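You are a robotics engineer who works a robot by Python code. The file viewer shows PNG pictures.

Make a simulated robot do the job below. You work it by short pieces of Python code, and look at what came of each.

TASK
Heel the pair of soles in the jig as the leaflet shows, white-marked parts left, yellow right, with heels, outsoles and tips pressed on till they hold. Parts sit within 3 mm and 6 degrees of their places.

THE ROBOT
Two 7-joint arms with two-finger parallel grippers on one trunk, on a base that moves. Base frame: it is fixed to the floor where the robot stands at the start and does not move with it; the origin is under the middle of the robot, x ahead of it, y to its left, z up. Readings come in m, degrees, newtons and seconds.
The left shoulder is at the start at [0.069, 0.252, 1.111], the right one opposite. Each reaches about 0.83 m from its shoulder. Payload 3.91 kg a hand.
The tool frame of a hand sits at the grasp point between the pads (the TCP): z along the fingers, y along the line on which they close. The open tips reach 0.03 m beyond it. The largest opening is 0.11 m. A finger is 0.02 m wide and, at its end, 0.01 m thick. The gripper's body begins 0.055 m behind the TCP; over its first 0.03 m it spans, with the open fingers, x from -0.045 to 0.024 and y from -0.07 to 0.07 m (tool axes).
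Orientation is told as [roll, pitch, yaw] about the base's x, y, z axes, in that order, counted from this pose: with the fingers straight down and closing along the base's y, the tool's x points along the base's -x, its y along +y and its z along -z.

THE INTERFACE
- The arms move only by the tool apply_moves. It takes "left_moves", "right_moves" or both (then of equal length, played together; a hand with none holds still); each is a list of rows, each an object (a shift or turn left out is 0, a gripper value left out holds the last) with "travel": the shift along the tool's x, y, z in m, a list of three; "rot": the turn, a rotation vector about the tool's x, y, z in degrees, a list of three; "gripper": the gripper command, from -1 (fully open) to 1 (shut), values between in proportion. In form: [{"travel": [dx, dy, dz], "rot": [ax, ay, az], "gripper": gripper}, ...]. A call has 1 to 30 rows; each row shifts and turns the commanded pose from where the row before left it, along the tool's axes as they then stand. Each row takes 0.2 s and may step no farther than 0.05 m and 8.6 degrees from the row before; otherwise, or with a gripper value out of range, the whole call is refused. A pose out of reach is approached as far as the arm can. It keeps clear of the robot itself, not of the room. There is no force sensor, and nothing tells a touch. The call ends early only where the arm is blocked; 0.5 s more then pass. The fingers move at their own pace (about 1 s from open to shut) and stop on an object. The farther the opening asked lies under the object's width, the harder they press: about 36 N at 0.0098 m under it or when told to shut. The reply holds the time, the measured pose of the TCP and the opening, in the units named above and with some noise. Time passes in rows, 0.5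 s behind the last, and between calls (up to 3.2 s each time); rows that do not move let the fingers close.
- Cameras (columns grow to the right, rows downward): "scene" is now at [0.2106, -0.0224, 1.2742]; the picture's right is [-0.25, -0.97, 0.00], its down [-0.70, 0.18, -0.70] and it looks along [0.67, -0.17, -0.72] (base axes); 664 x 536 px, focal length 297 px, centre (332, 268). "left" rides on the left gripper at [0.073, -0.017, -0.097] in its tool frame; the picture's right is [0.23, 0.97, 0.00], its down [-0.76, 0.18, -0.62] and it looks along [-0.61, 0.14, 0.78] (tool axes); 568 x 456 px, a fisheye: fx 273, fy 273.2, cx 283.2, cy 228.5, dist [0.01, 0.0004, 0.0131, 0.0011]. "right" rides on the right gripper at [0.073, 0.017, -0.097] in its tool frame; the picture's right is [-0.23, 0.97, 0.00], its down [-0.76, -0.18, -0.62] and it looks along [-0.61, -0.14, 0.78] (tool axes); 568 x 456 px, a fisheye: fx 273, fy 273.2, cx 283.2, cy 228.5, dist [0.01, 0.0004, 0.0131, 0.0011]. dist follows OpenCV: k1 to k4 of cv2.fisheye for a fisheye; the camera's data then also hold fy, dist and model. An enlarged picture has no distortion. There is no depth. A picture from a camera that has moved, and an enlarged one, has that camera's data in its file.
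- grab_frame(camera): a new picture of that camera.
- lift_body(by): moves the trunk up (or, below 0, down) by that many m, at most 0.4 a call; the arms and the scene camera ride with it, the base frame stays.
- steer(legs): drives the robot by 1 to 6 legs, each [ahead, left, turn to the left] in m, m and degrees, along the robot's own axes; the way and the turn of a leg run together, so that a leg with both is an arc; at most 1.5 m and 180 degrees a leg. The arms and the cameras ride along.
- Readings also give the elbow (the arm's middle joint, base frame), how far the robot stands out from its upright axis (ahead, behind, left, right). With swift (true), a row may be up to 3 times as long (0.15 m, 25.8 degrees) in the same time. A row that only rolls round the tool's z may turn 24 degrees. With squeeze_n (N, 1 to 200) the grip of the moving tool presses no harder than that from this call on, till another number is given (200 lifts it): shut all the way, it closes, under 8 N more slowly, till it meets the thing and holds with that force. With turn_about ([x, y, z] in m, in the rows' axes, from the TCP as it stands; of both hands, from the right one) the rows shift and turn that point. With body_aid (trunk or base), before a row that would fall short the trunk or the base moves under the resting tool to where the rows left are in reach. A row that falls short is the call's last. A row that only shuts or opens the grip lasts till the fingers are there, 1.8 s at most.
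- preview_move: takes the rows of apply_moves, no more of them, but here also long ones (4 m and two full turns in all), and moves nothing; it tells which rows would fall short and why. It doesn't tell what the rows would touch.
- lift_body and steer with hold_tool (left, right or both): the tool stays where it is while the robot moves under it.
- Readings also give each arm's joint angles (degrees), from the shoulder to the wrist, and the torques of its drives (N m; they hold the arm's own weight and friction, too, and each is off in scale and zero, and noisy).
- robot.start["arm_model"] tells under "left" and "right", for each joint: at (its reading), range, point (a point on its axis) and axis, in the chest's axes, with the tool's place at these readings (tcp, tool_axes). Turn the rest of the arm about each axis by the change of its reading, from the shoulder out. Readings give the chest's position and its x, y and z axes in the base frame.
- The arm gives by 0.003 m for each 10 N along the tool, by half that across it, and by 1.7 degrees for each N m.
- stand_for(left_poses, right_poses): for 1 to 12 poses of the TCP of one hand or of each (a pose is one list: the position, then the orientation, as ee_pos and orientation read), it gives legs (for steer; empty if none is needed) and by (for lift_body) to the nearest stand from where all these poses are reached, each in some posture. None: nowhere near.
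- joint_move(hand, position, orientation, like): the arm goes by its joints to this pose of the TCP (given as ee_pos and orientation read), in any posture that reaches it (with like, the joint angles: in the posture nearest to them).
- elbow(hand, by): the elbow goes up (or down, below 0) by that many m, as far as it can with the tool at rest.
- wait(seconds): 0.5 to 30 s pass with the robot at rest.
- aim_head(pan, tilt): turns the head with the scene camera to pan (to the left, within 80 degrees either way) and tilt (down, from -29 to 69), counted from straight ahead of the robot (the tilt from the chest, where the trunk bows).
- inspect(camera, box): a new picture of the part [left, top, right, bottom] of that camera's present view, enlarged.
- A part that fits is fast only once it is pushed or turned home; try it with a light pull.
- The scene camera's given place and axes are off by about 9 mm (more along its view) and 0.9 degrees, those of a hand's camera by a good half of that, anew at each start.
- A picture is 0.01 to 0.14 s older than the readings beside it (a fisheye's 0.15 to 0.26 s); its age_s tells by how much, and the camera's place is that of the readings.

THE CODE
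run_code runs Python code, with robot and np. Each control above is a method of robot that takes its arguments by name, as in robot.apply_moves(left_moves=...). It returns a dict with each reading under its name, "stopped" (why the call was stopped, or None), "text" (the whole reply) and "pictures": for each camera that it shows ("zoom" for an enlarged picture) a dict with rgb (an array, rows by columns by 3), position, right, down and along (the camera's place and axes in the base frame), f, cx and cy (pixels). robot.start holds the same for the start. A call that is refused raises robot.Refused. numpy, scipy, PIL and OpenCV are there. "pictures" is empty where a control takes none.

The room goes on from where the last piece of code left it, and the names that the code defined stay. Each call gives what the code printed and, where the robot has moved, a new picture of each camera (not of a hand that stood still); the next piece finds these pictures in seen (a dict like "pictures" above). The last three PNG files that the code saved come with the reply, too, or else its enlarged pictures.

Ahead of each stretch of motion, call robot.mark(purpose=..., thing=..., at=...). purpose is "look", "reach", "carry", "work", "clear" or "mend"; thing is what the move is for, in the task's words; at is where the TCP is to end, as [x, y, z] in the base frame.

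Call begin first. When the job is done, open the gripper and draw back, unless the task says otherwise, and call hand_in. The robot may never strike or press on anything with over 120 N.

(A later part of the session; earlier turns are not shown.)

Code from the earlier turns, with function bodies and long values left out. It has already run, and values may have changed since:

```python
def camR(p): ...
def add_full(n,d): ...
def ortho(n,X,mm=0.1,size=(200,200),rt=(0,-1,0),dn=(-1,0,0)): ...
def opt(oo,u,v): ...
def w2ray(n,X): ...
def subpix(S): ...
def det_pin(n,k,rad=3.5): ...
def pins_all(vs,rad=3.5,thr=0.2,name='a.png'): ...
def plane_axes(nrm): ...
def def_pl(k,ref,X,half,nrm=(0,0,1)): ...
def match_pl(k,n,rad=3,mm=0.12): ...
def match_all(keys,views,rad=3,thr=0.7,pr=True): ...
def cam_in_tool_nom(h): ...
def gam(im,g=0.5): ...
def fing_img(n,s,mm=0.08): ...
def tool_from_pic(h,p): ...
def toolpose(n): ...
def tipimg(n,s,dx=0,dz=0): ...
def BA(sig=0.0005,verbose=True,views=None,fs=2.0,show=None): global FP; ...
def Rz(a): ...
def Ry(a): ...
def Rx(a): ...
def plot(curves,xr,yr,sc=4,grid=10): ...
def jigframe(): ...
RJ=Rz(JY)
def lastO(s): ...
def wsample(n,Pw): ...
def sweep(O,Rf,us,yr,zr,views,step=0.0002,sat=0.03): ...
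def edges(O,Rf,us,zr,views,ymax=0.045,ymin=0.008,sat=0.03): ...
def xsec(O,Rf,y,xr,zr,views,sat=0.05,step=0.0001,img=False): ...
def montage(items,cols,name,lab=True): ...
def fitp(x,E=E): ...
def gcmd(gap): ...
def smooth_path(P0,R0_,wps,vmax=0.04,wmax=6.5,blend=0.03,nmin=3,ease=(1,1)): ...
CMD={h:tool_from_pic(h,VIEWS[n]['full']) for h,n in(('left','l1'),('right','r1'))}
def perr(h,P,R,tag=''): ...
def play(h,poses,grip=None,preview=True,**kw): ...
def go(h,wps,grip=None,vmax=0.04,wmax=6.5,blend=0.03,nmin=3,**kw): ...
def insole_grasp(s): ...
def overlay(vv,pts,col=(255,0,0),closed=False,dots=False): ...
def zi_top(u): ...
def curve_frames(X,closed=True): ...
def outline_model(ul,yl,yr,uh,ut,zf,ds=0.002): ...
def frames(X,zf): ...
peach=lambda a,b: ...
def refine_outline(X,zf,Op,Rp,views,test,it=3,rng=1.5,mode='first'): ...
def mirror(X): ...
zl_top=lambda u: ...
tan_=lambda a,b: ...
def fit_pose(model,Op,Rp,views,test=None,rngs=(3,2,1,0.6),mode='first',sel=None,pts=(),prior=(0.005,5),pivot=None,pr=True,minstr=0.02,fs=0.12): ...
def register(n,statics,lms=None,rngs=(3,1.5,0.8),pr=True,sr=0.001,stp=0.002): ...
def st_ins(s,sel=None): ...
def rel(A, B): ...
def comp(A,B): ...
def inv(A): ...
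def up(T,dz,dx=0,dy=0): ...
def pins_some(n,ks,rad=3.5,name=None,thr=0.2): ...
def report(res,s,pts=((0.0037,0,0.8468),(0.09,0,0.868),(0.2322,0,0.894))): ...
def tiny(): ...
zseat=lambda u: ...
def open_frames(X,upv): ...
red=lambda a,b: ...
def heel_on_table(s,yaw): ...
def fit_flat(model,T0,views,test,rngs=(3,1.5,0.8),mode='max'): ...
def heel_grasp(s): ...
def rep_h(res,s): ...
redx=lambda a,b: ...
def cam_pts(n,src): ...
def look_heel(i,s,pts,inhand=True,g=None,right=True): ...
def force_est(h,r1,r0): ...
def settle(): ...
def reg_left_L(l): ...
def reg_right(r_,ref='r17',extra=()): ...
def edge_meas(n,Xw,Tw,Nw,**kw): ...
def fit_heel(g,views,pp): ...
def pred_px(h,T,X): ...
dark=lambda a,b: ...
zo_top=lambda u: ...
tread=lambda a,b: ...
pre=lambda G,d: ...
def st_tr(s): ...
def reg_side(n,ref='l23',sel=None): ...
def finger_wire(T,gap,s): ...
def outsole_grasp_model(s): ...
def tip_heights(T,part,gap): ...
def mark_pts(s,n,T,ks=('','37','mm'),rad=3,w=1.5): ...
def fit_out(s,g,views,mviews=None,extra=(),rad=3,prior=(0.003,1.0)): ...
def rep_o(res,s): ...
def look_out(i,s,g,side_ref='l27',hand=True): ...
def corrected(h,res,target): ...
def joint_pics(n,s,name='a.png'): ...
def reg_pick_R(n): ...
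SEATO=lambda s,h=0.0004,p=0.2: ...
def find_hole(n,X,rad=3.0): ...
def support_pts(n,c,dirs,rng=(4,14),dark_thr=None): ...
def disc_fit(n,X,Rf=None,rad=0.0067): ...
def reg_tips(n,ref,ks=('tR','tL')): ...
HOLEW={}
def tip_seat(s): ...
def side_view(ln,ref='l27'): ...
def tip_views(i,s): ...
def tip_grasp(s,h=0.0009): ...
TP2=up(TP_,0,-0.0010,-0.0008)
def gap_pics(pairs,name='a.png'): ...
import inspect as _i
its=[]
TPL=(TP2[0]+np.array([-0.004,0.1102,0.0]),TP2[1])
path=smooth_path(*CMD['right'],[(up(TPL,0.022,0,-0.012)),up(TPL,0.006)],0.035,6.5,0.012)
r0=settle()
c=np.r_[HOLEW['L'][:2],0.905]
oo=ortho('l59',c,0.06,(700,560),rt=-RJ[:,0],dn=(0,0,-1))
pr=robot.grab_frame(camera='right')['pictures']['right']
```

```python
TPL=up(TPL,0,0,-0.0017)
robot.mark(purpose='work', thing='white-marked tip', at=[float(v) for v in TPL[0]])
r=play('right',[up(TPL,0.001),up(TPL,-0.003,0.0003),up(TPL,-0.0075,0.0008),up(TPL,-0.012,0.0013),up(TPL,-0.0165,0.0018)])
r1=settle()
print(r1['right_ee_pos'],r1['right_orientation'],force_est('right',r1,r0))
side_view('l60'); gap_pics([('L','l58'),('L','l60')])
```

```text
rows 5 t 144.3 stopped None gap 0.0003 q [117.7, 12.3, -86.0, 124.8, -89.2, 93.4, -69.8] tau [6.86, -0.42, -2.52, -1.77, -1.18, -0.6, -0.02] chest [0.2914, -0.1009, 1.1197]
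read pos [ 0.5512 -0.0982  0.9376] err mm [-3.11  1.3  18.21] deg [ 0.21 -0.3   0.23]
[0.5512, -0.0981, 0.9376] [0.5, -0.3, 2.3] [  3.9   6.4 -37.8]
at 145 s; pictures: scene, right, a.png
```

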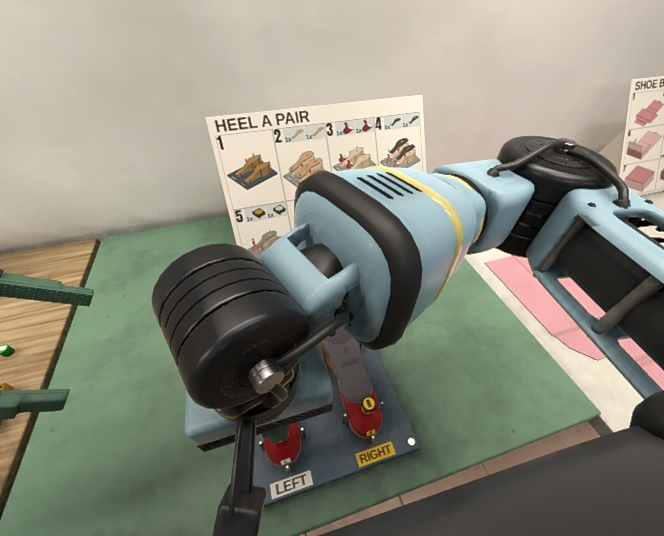

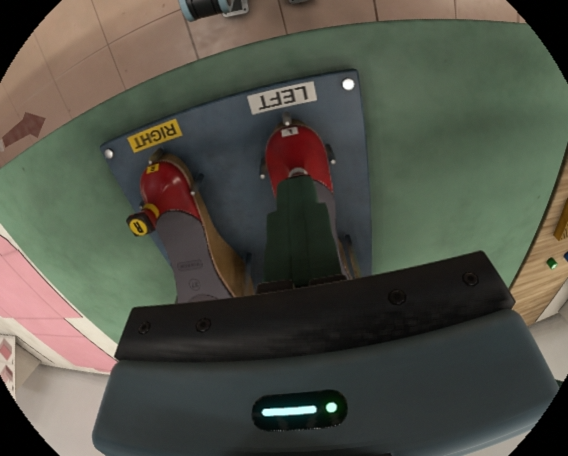

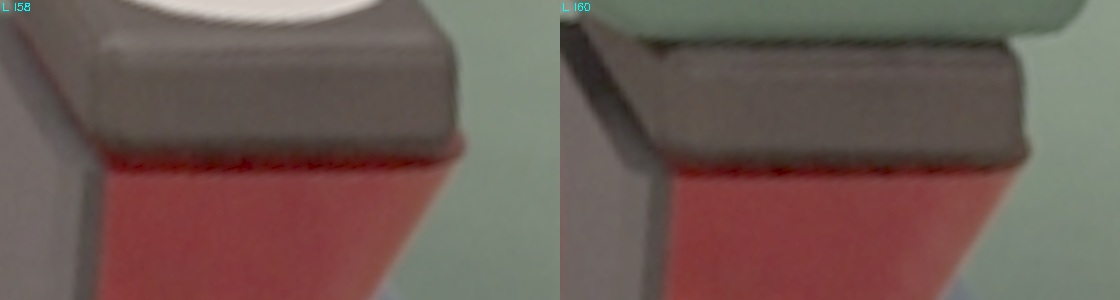

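```python
p=robot.grab_frame(camera='left')['pictures']['left']
from PIL import Image
Image.fromarray(p['rgb']).resize((1136,912),Image.LANCZOS).save('b.png')
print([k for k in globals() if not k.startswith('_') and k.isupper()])
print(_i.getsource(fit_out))
```

```text
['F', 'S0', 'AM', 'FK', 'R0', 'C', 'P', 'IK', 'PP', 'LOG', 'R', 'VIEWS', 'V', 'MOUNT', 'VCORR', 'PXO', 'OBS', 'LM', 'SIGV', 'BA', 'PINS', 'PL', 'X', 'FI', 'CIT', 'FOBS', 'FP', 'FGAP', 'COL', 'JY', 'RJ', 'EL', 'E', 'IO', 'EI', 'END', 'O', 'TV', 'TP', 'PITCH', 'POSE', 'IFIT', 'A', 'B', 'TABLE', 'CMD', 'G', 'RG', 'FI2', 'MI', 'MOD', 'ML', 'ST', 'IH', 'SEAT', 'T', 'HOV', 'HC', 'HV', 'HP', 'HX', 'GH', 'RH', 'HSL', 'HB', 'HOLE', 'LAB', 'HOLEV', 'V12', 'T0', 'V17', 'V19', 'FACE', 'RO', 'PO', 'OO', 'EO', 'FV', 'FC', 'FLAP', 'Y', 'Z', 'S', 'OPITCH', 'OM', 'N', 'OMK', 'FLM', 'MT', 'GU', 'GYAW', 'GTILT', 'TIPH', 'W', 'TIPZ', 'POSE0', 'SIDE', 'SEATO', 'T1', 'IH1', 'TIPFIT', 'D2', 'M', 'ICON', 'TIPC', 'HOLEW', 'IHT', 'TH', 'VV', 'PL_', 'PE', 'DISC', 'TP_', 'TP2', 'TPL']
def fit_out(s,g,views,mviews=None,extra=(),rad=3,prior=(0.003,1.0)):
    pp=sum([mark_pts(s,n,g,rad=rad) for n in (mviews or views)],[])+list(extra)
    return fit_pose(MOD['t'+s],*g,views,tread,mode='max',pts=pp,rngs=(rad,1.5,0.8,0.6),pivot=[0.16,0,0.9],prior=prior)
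at 145 s; pictures: b.png
```

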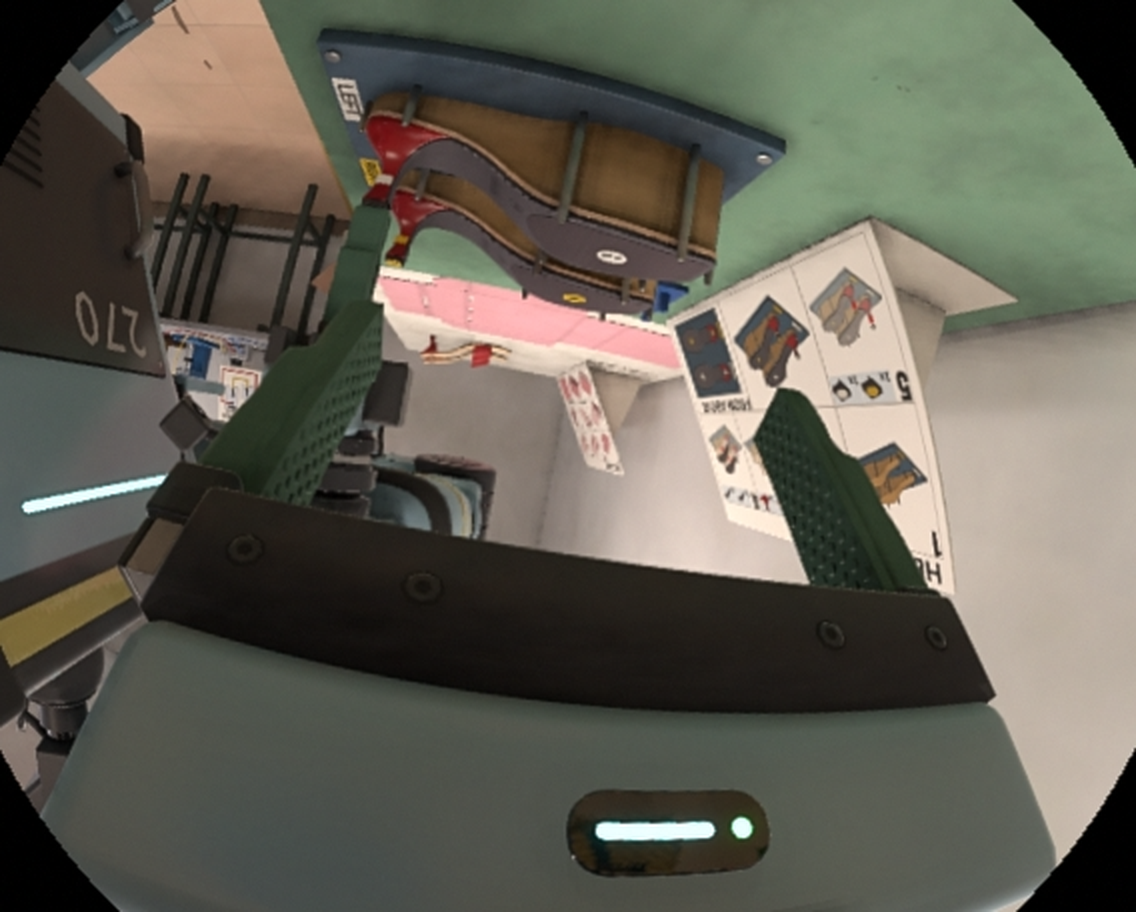

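```python
for s,nm in (('L','a.png'),('R','b.png')):
    hw=18e-3
    c0=np.r_[HOLEW[s][:2],0.875]+RJ@[0.035,hw,0]
    c1=np.r_[HOLEW[s][:2],0.89]+RJ@[0.15,0.035,0]
    o1=ortho('l60',c0,0.1,(1400,800),rt=-RJ[:,0],dn=(0,0,-1))
    o2=ortho('l60',c1,0.1,(1400,500),rt=-RJ[:,0],dn=(0,0,-1))
    Image.fromarray(np.vstack([gam(o1['rgb'],0.6),gam(o2['rgb'],0.6)]).astype(np.uint8)).save(nm)
```

```text
at 145 s; pictures: a.png, b.png
```

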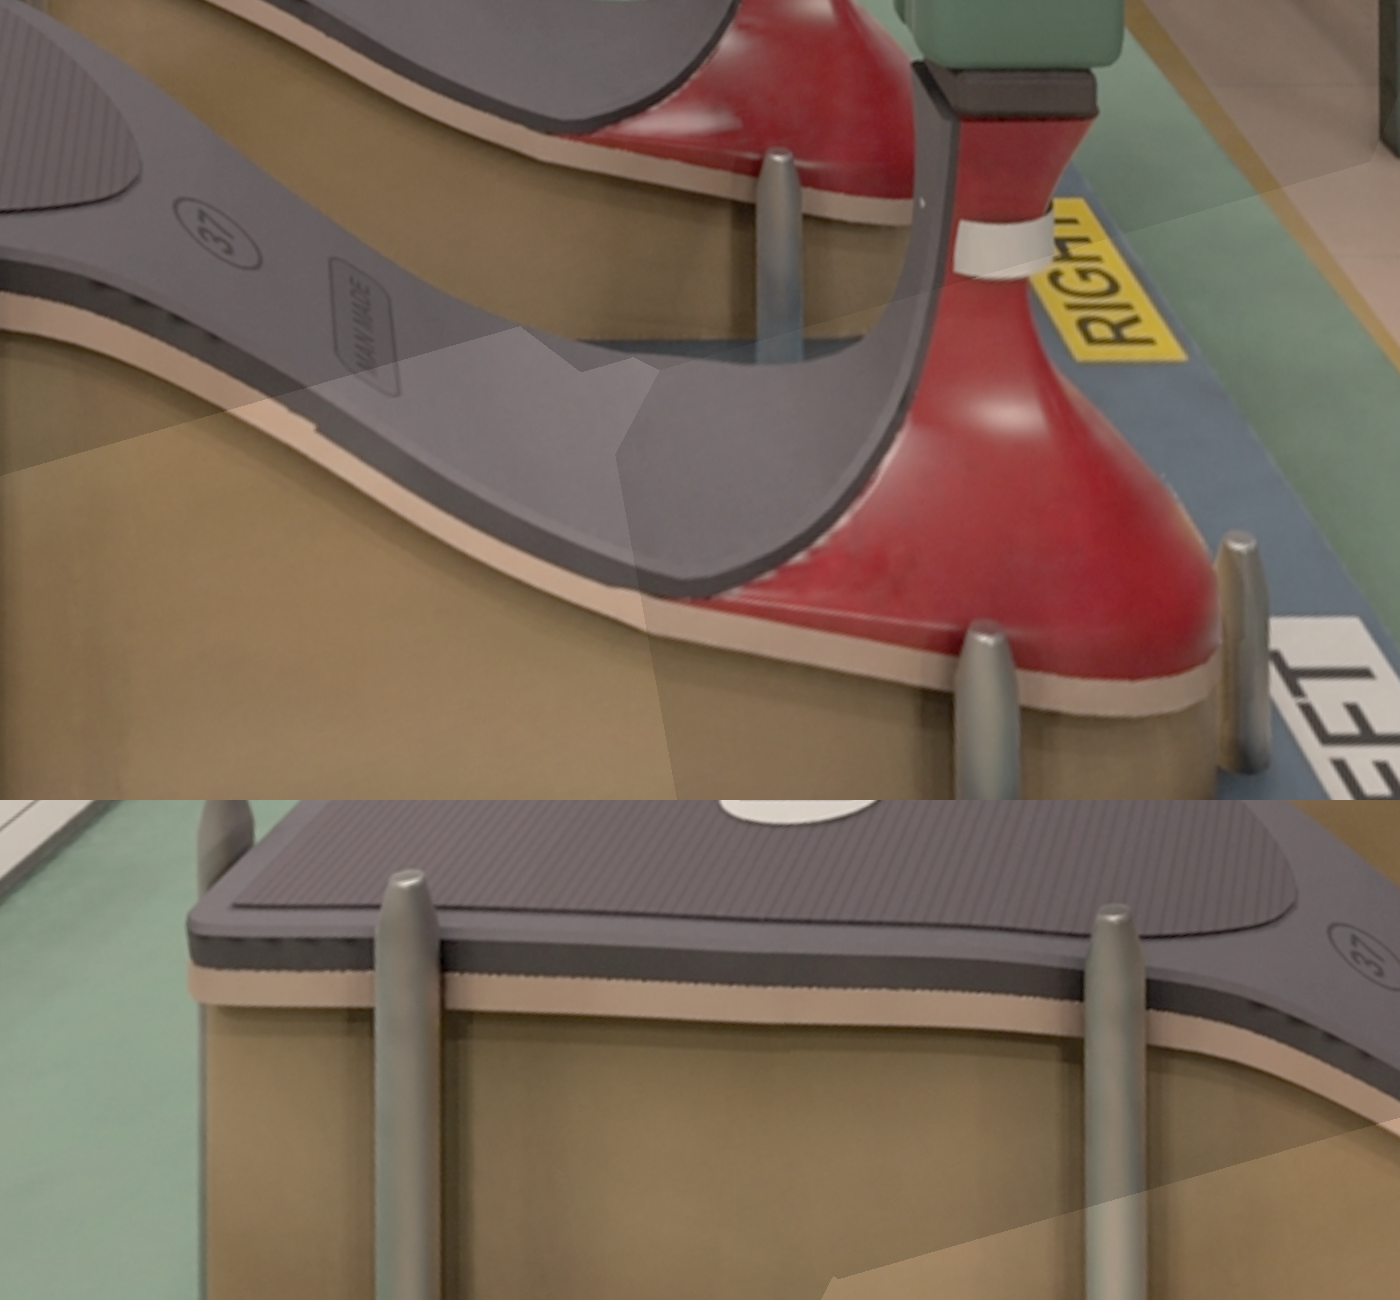

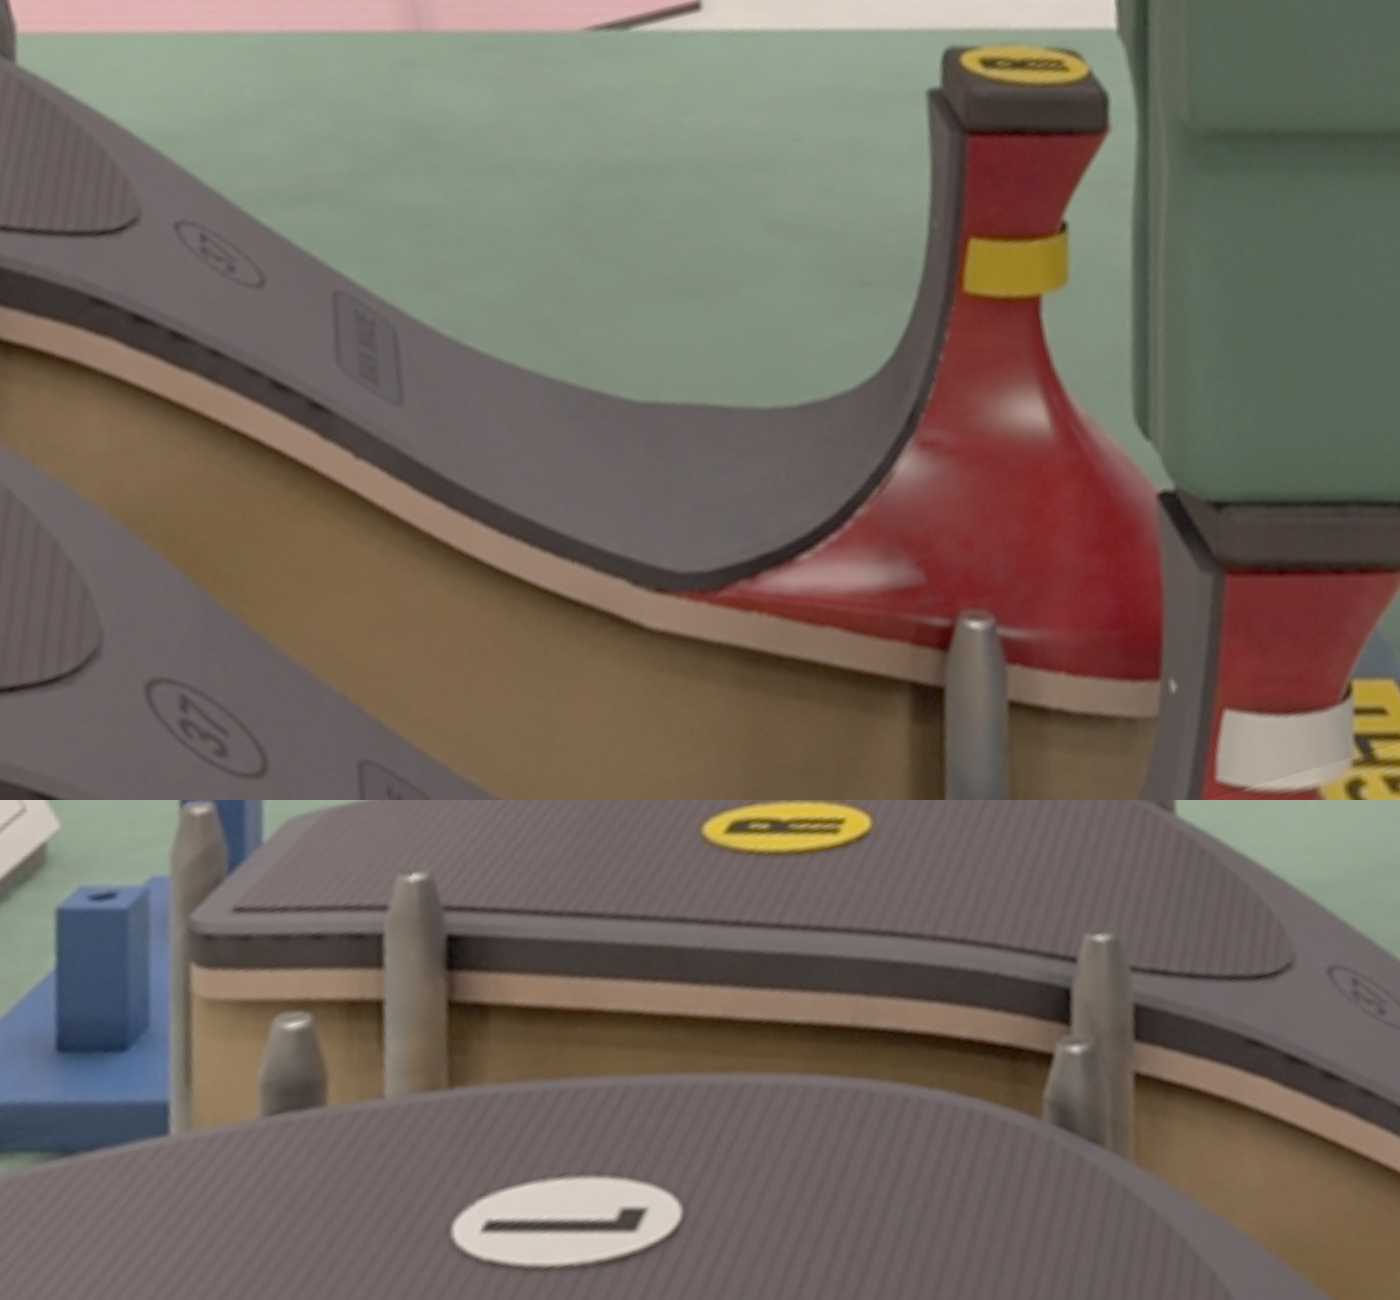

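```python
END_=(np.array([0.58,-0.35,1.04]),TPL[1])
robot.mark(purpose='clear', thing='white-marked tip', at=[float(v) for v in END_[0]])
first=[up(TPL,-0.009,0.001),up(TPL,0.001),up(TPL,0.016)]
rest=smooth_path(*first[-1],[up(TPL,0.06,0,-0.01),END_],0.04,6.5,0.03,ease=(0,1))
path=first+rest
for p in path: print(p[0].round(4))
r=play('right',path,grip={4:-1.0})
r=settle()
print(r['right_ee_pos'],r['right_finger_gap'])
side_view('l61'); gap_pics([('R','l61'),('L','l61')])
```

```text
[ 0.5535 -0.0995  0.9269]
[ 0.5525 -0.0996  0.9369]
[ 0.5525 -0.0996  0.9519]
[ 0.5533 -0.1117  0.986 ]
[ 0.5565 -0.1413  1.0017]
[ 0.5607 -0.1793  1.0087]
[ 0.565  -0.2172  1.0156]
[ 0.5693 -0.2551  1.0226]
[ 0.5736 -0.2931  1.0296]
[ 0.5771 -0.3247  1.0354]
[ 0.5793 -0.3437  1.0388]
[ 0.58 -0.35  1.04]
rows 12 t 147.5 stopped None gap 0.1097 q [123.9, 61.2, -68.7, 136.5, -69.3, 105.3, -103.7] tau [11.26, -1.9, 5.59, -2.29, -0.11, -0.03, 0.05] chest [0.2938, -0.0989, 1.1224]
read pos [ 0.5803 -0.346   1.0426] err mm [0.3 4.  2.6] deg [-0.1  -0.22  0.33]
[0.5803, -0.3456, 1.0423] 0.1097
at 148 s; pictures: scene, right, a.png
```

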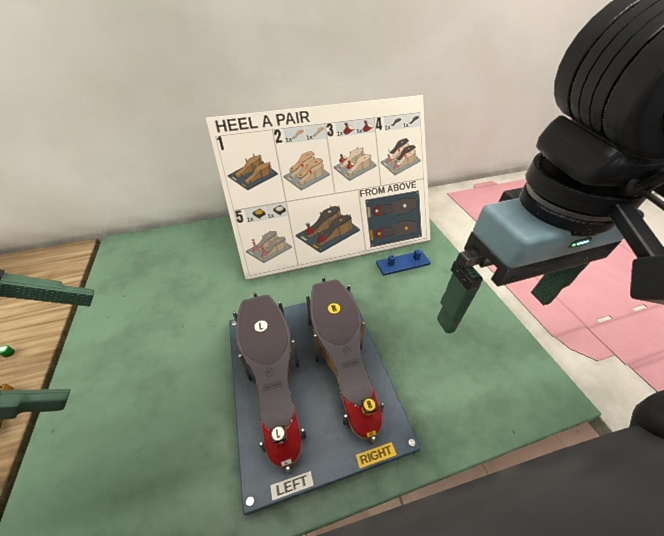

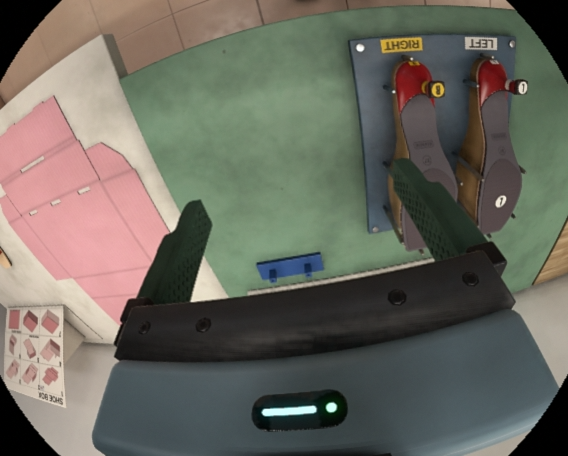

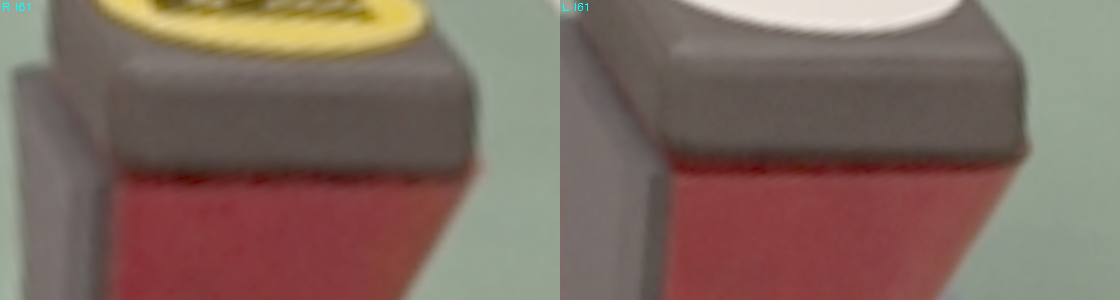

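```python
z1=robot.inspect(camera='scene',box=[285,175,435,265])['pictures']['zoom']['rgb']
z2=robot.inspect(camera='scene',box=[215,265,435,525])['pictures']['zoom']['rgb']
Image.fromarray(z1).save('a.png'); Image.fromarray(z2).save('b.png')
c=np.r_[HOLEW['L'][:2],0.885]+RJ@[0.09,0.0,0]
o1=ortho('l61',c,0.2,(1400,800),rt=-RJ[:,0],dn=(0,0,-1)); Image.fromarray(gam(o1['rgb'],0.6).astype(np.uint8)).save('c.png')
```

```text
at 148 s; pictures: a.png, b.png, c.png
```

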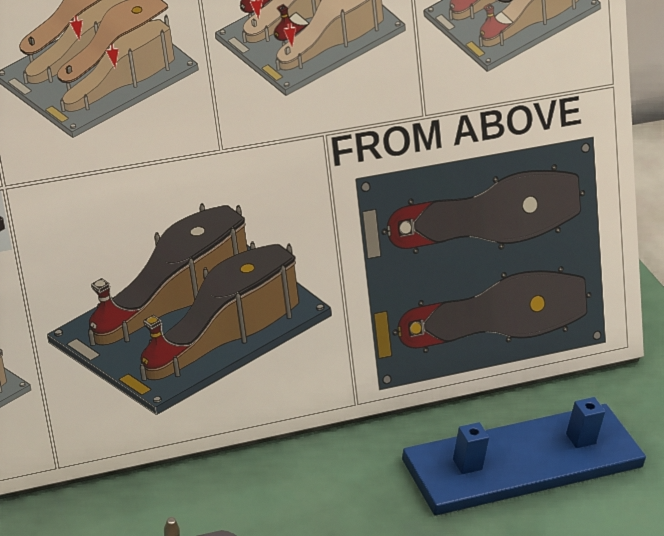

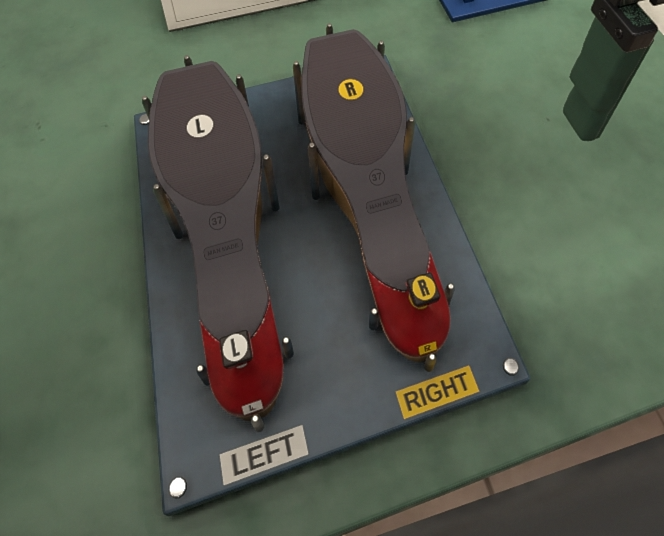

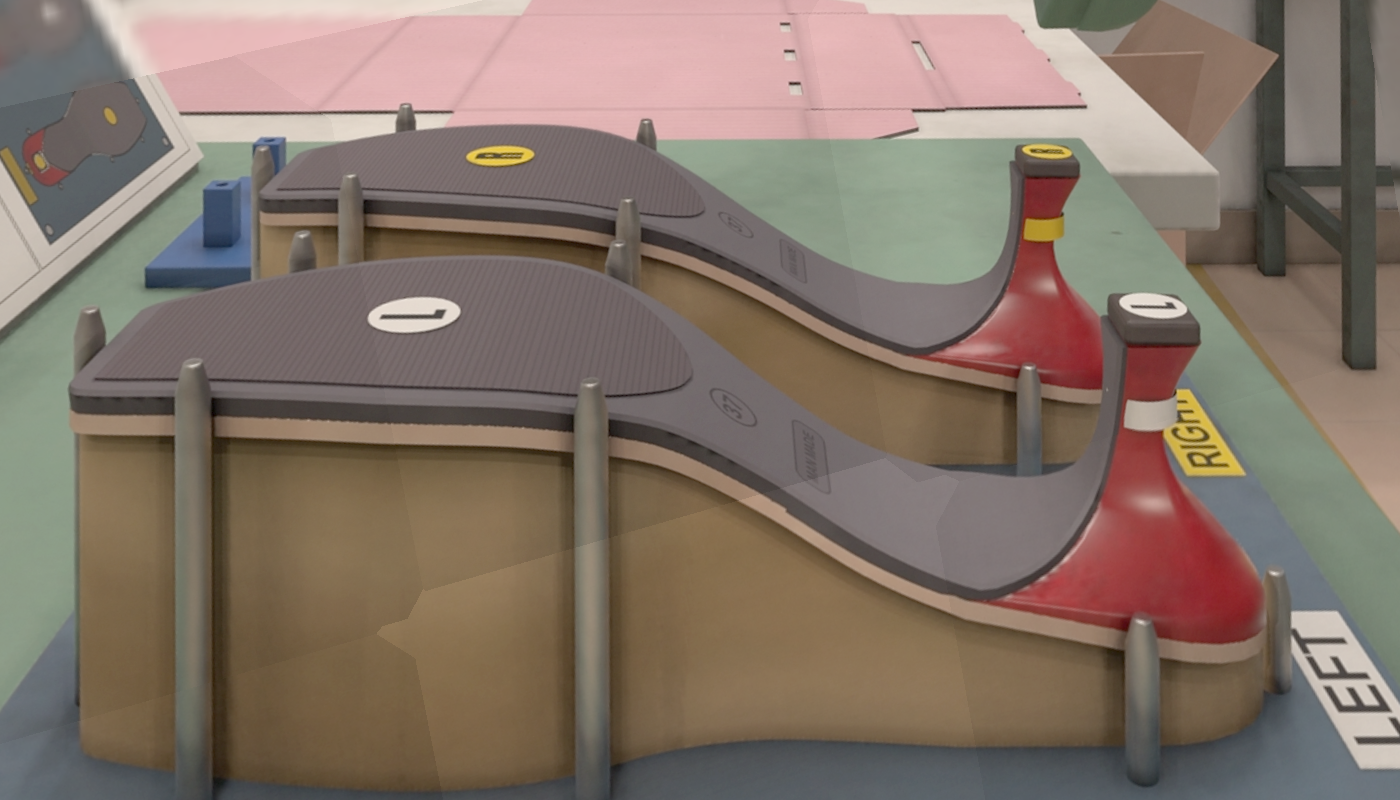

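Request:
hand_in()

```text
Handed in.
```

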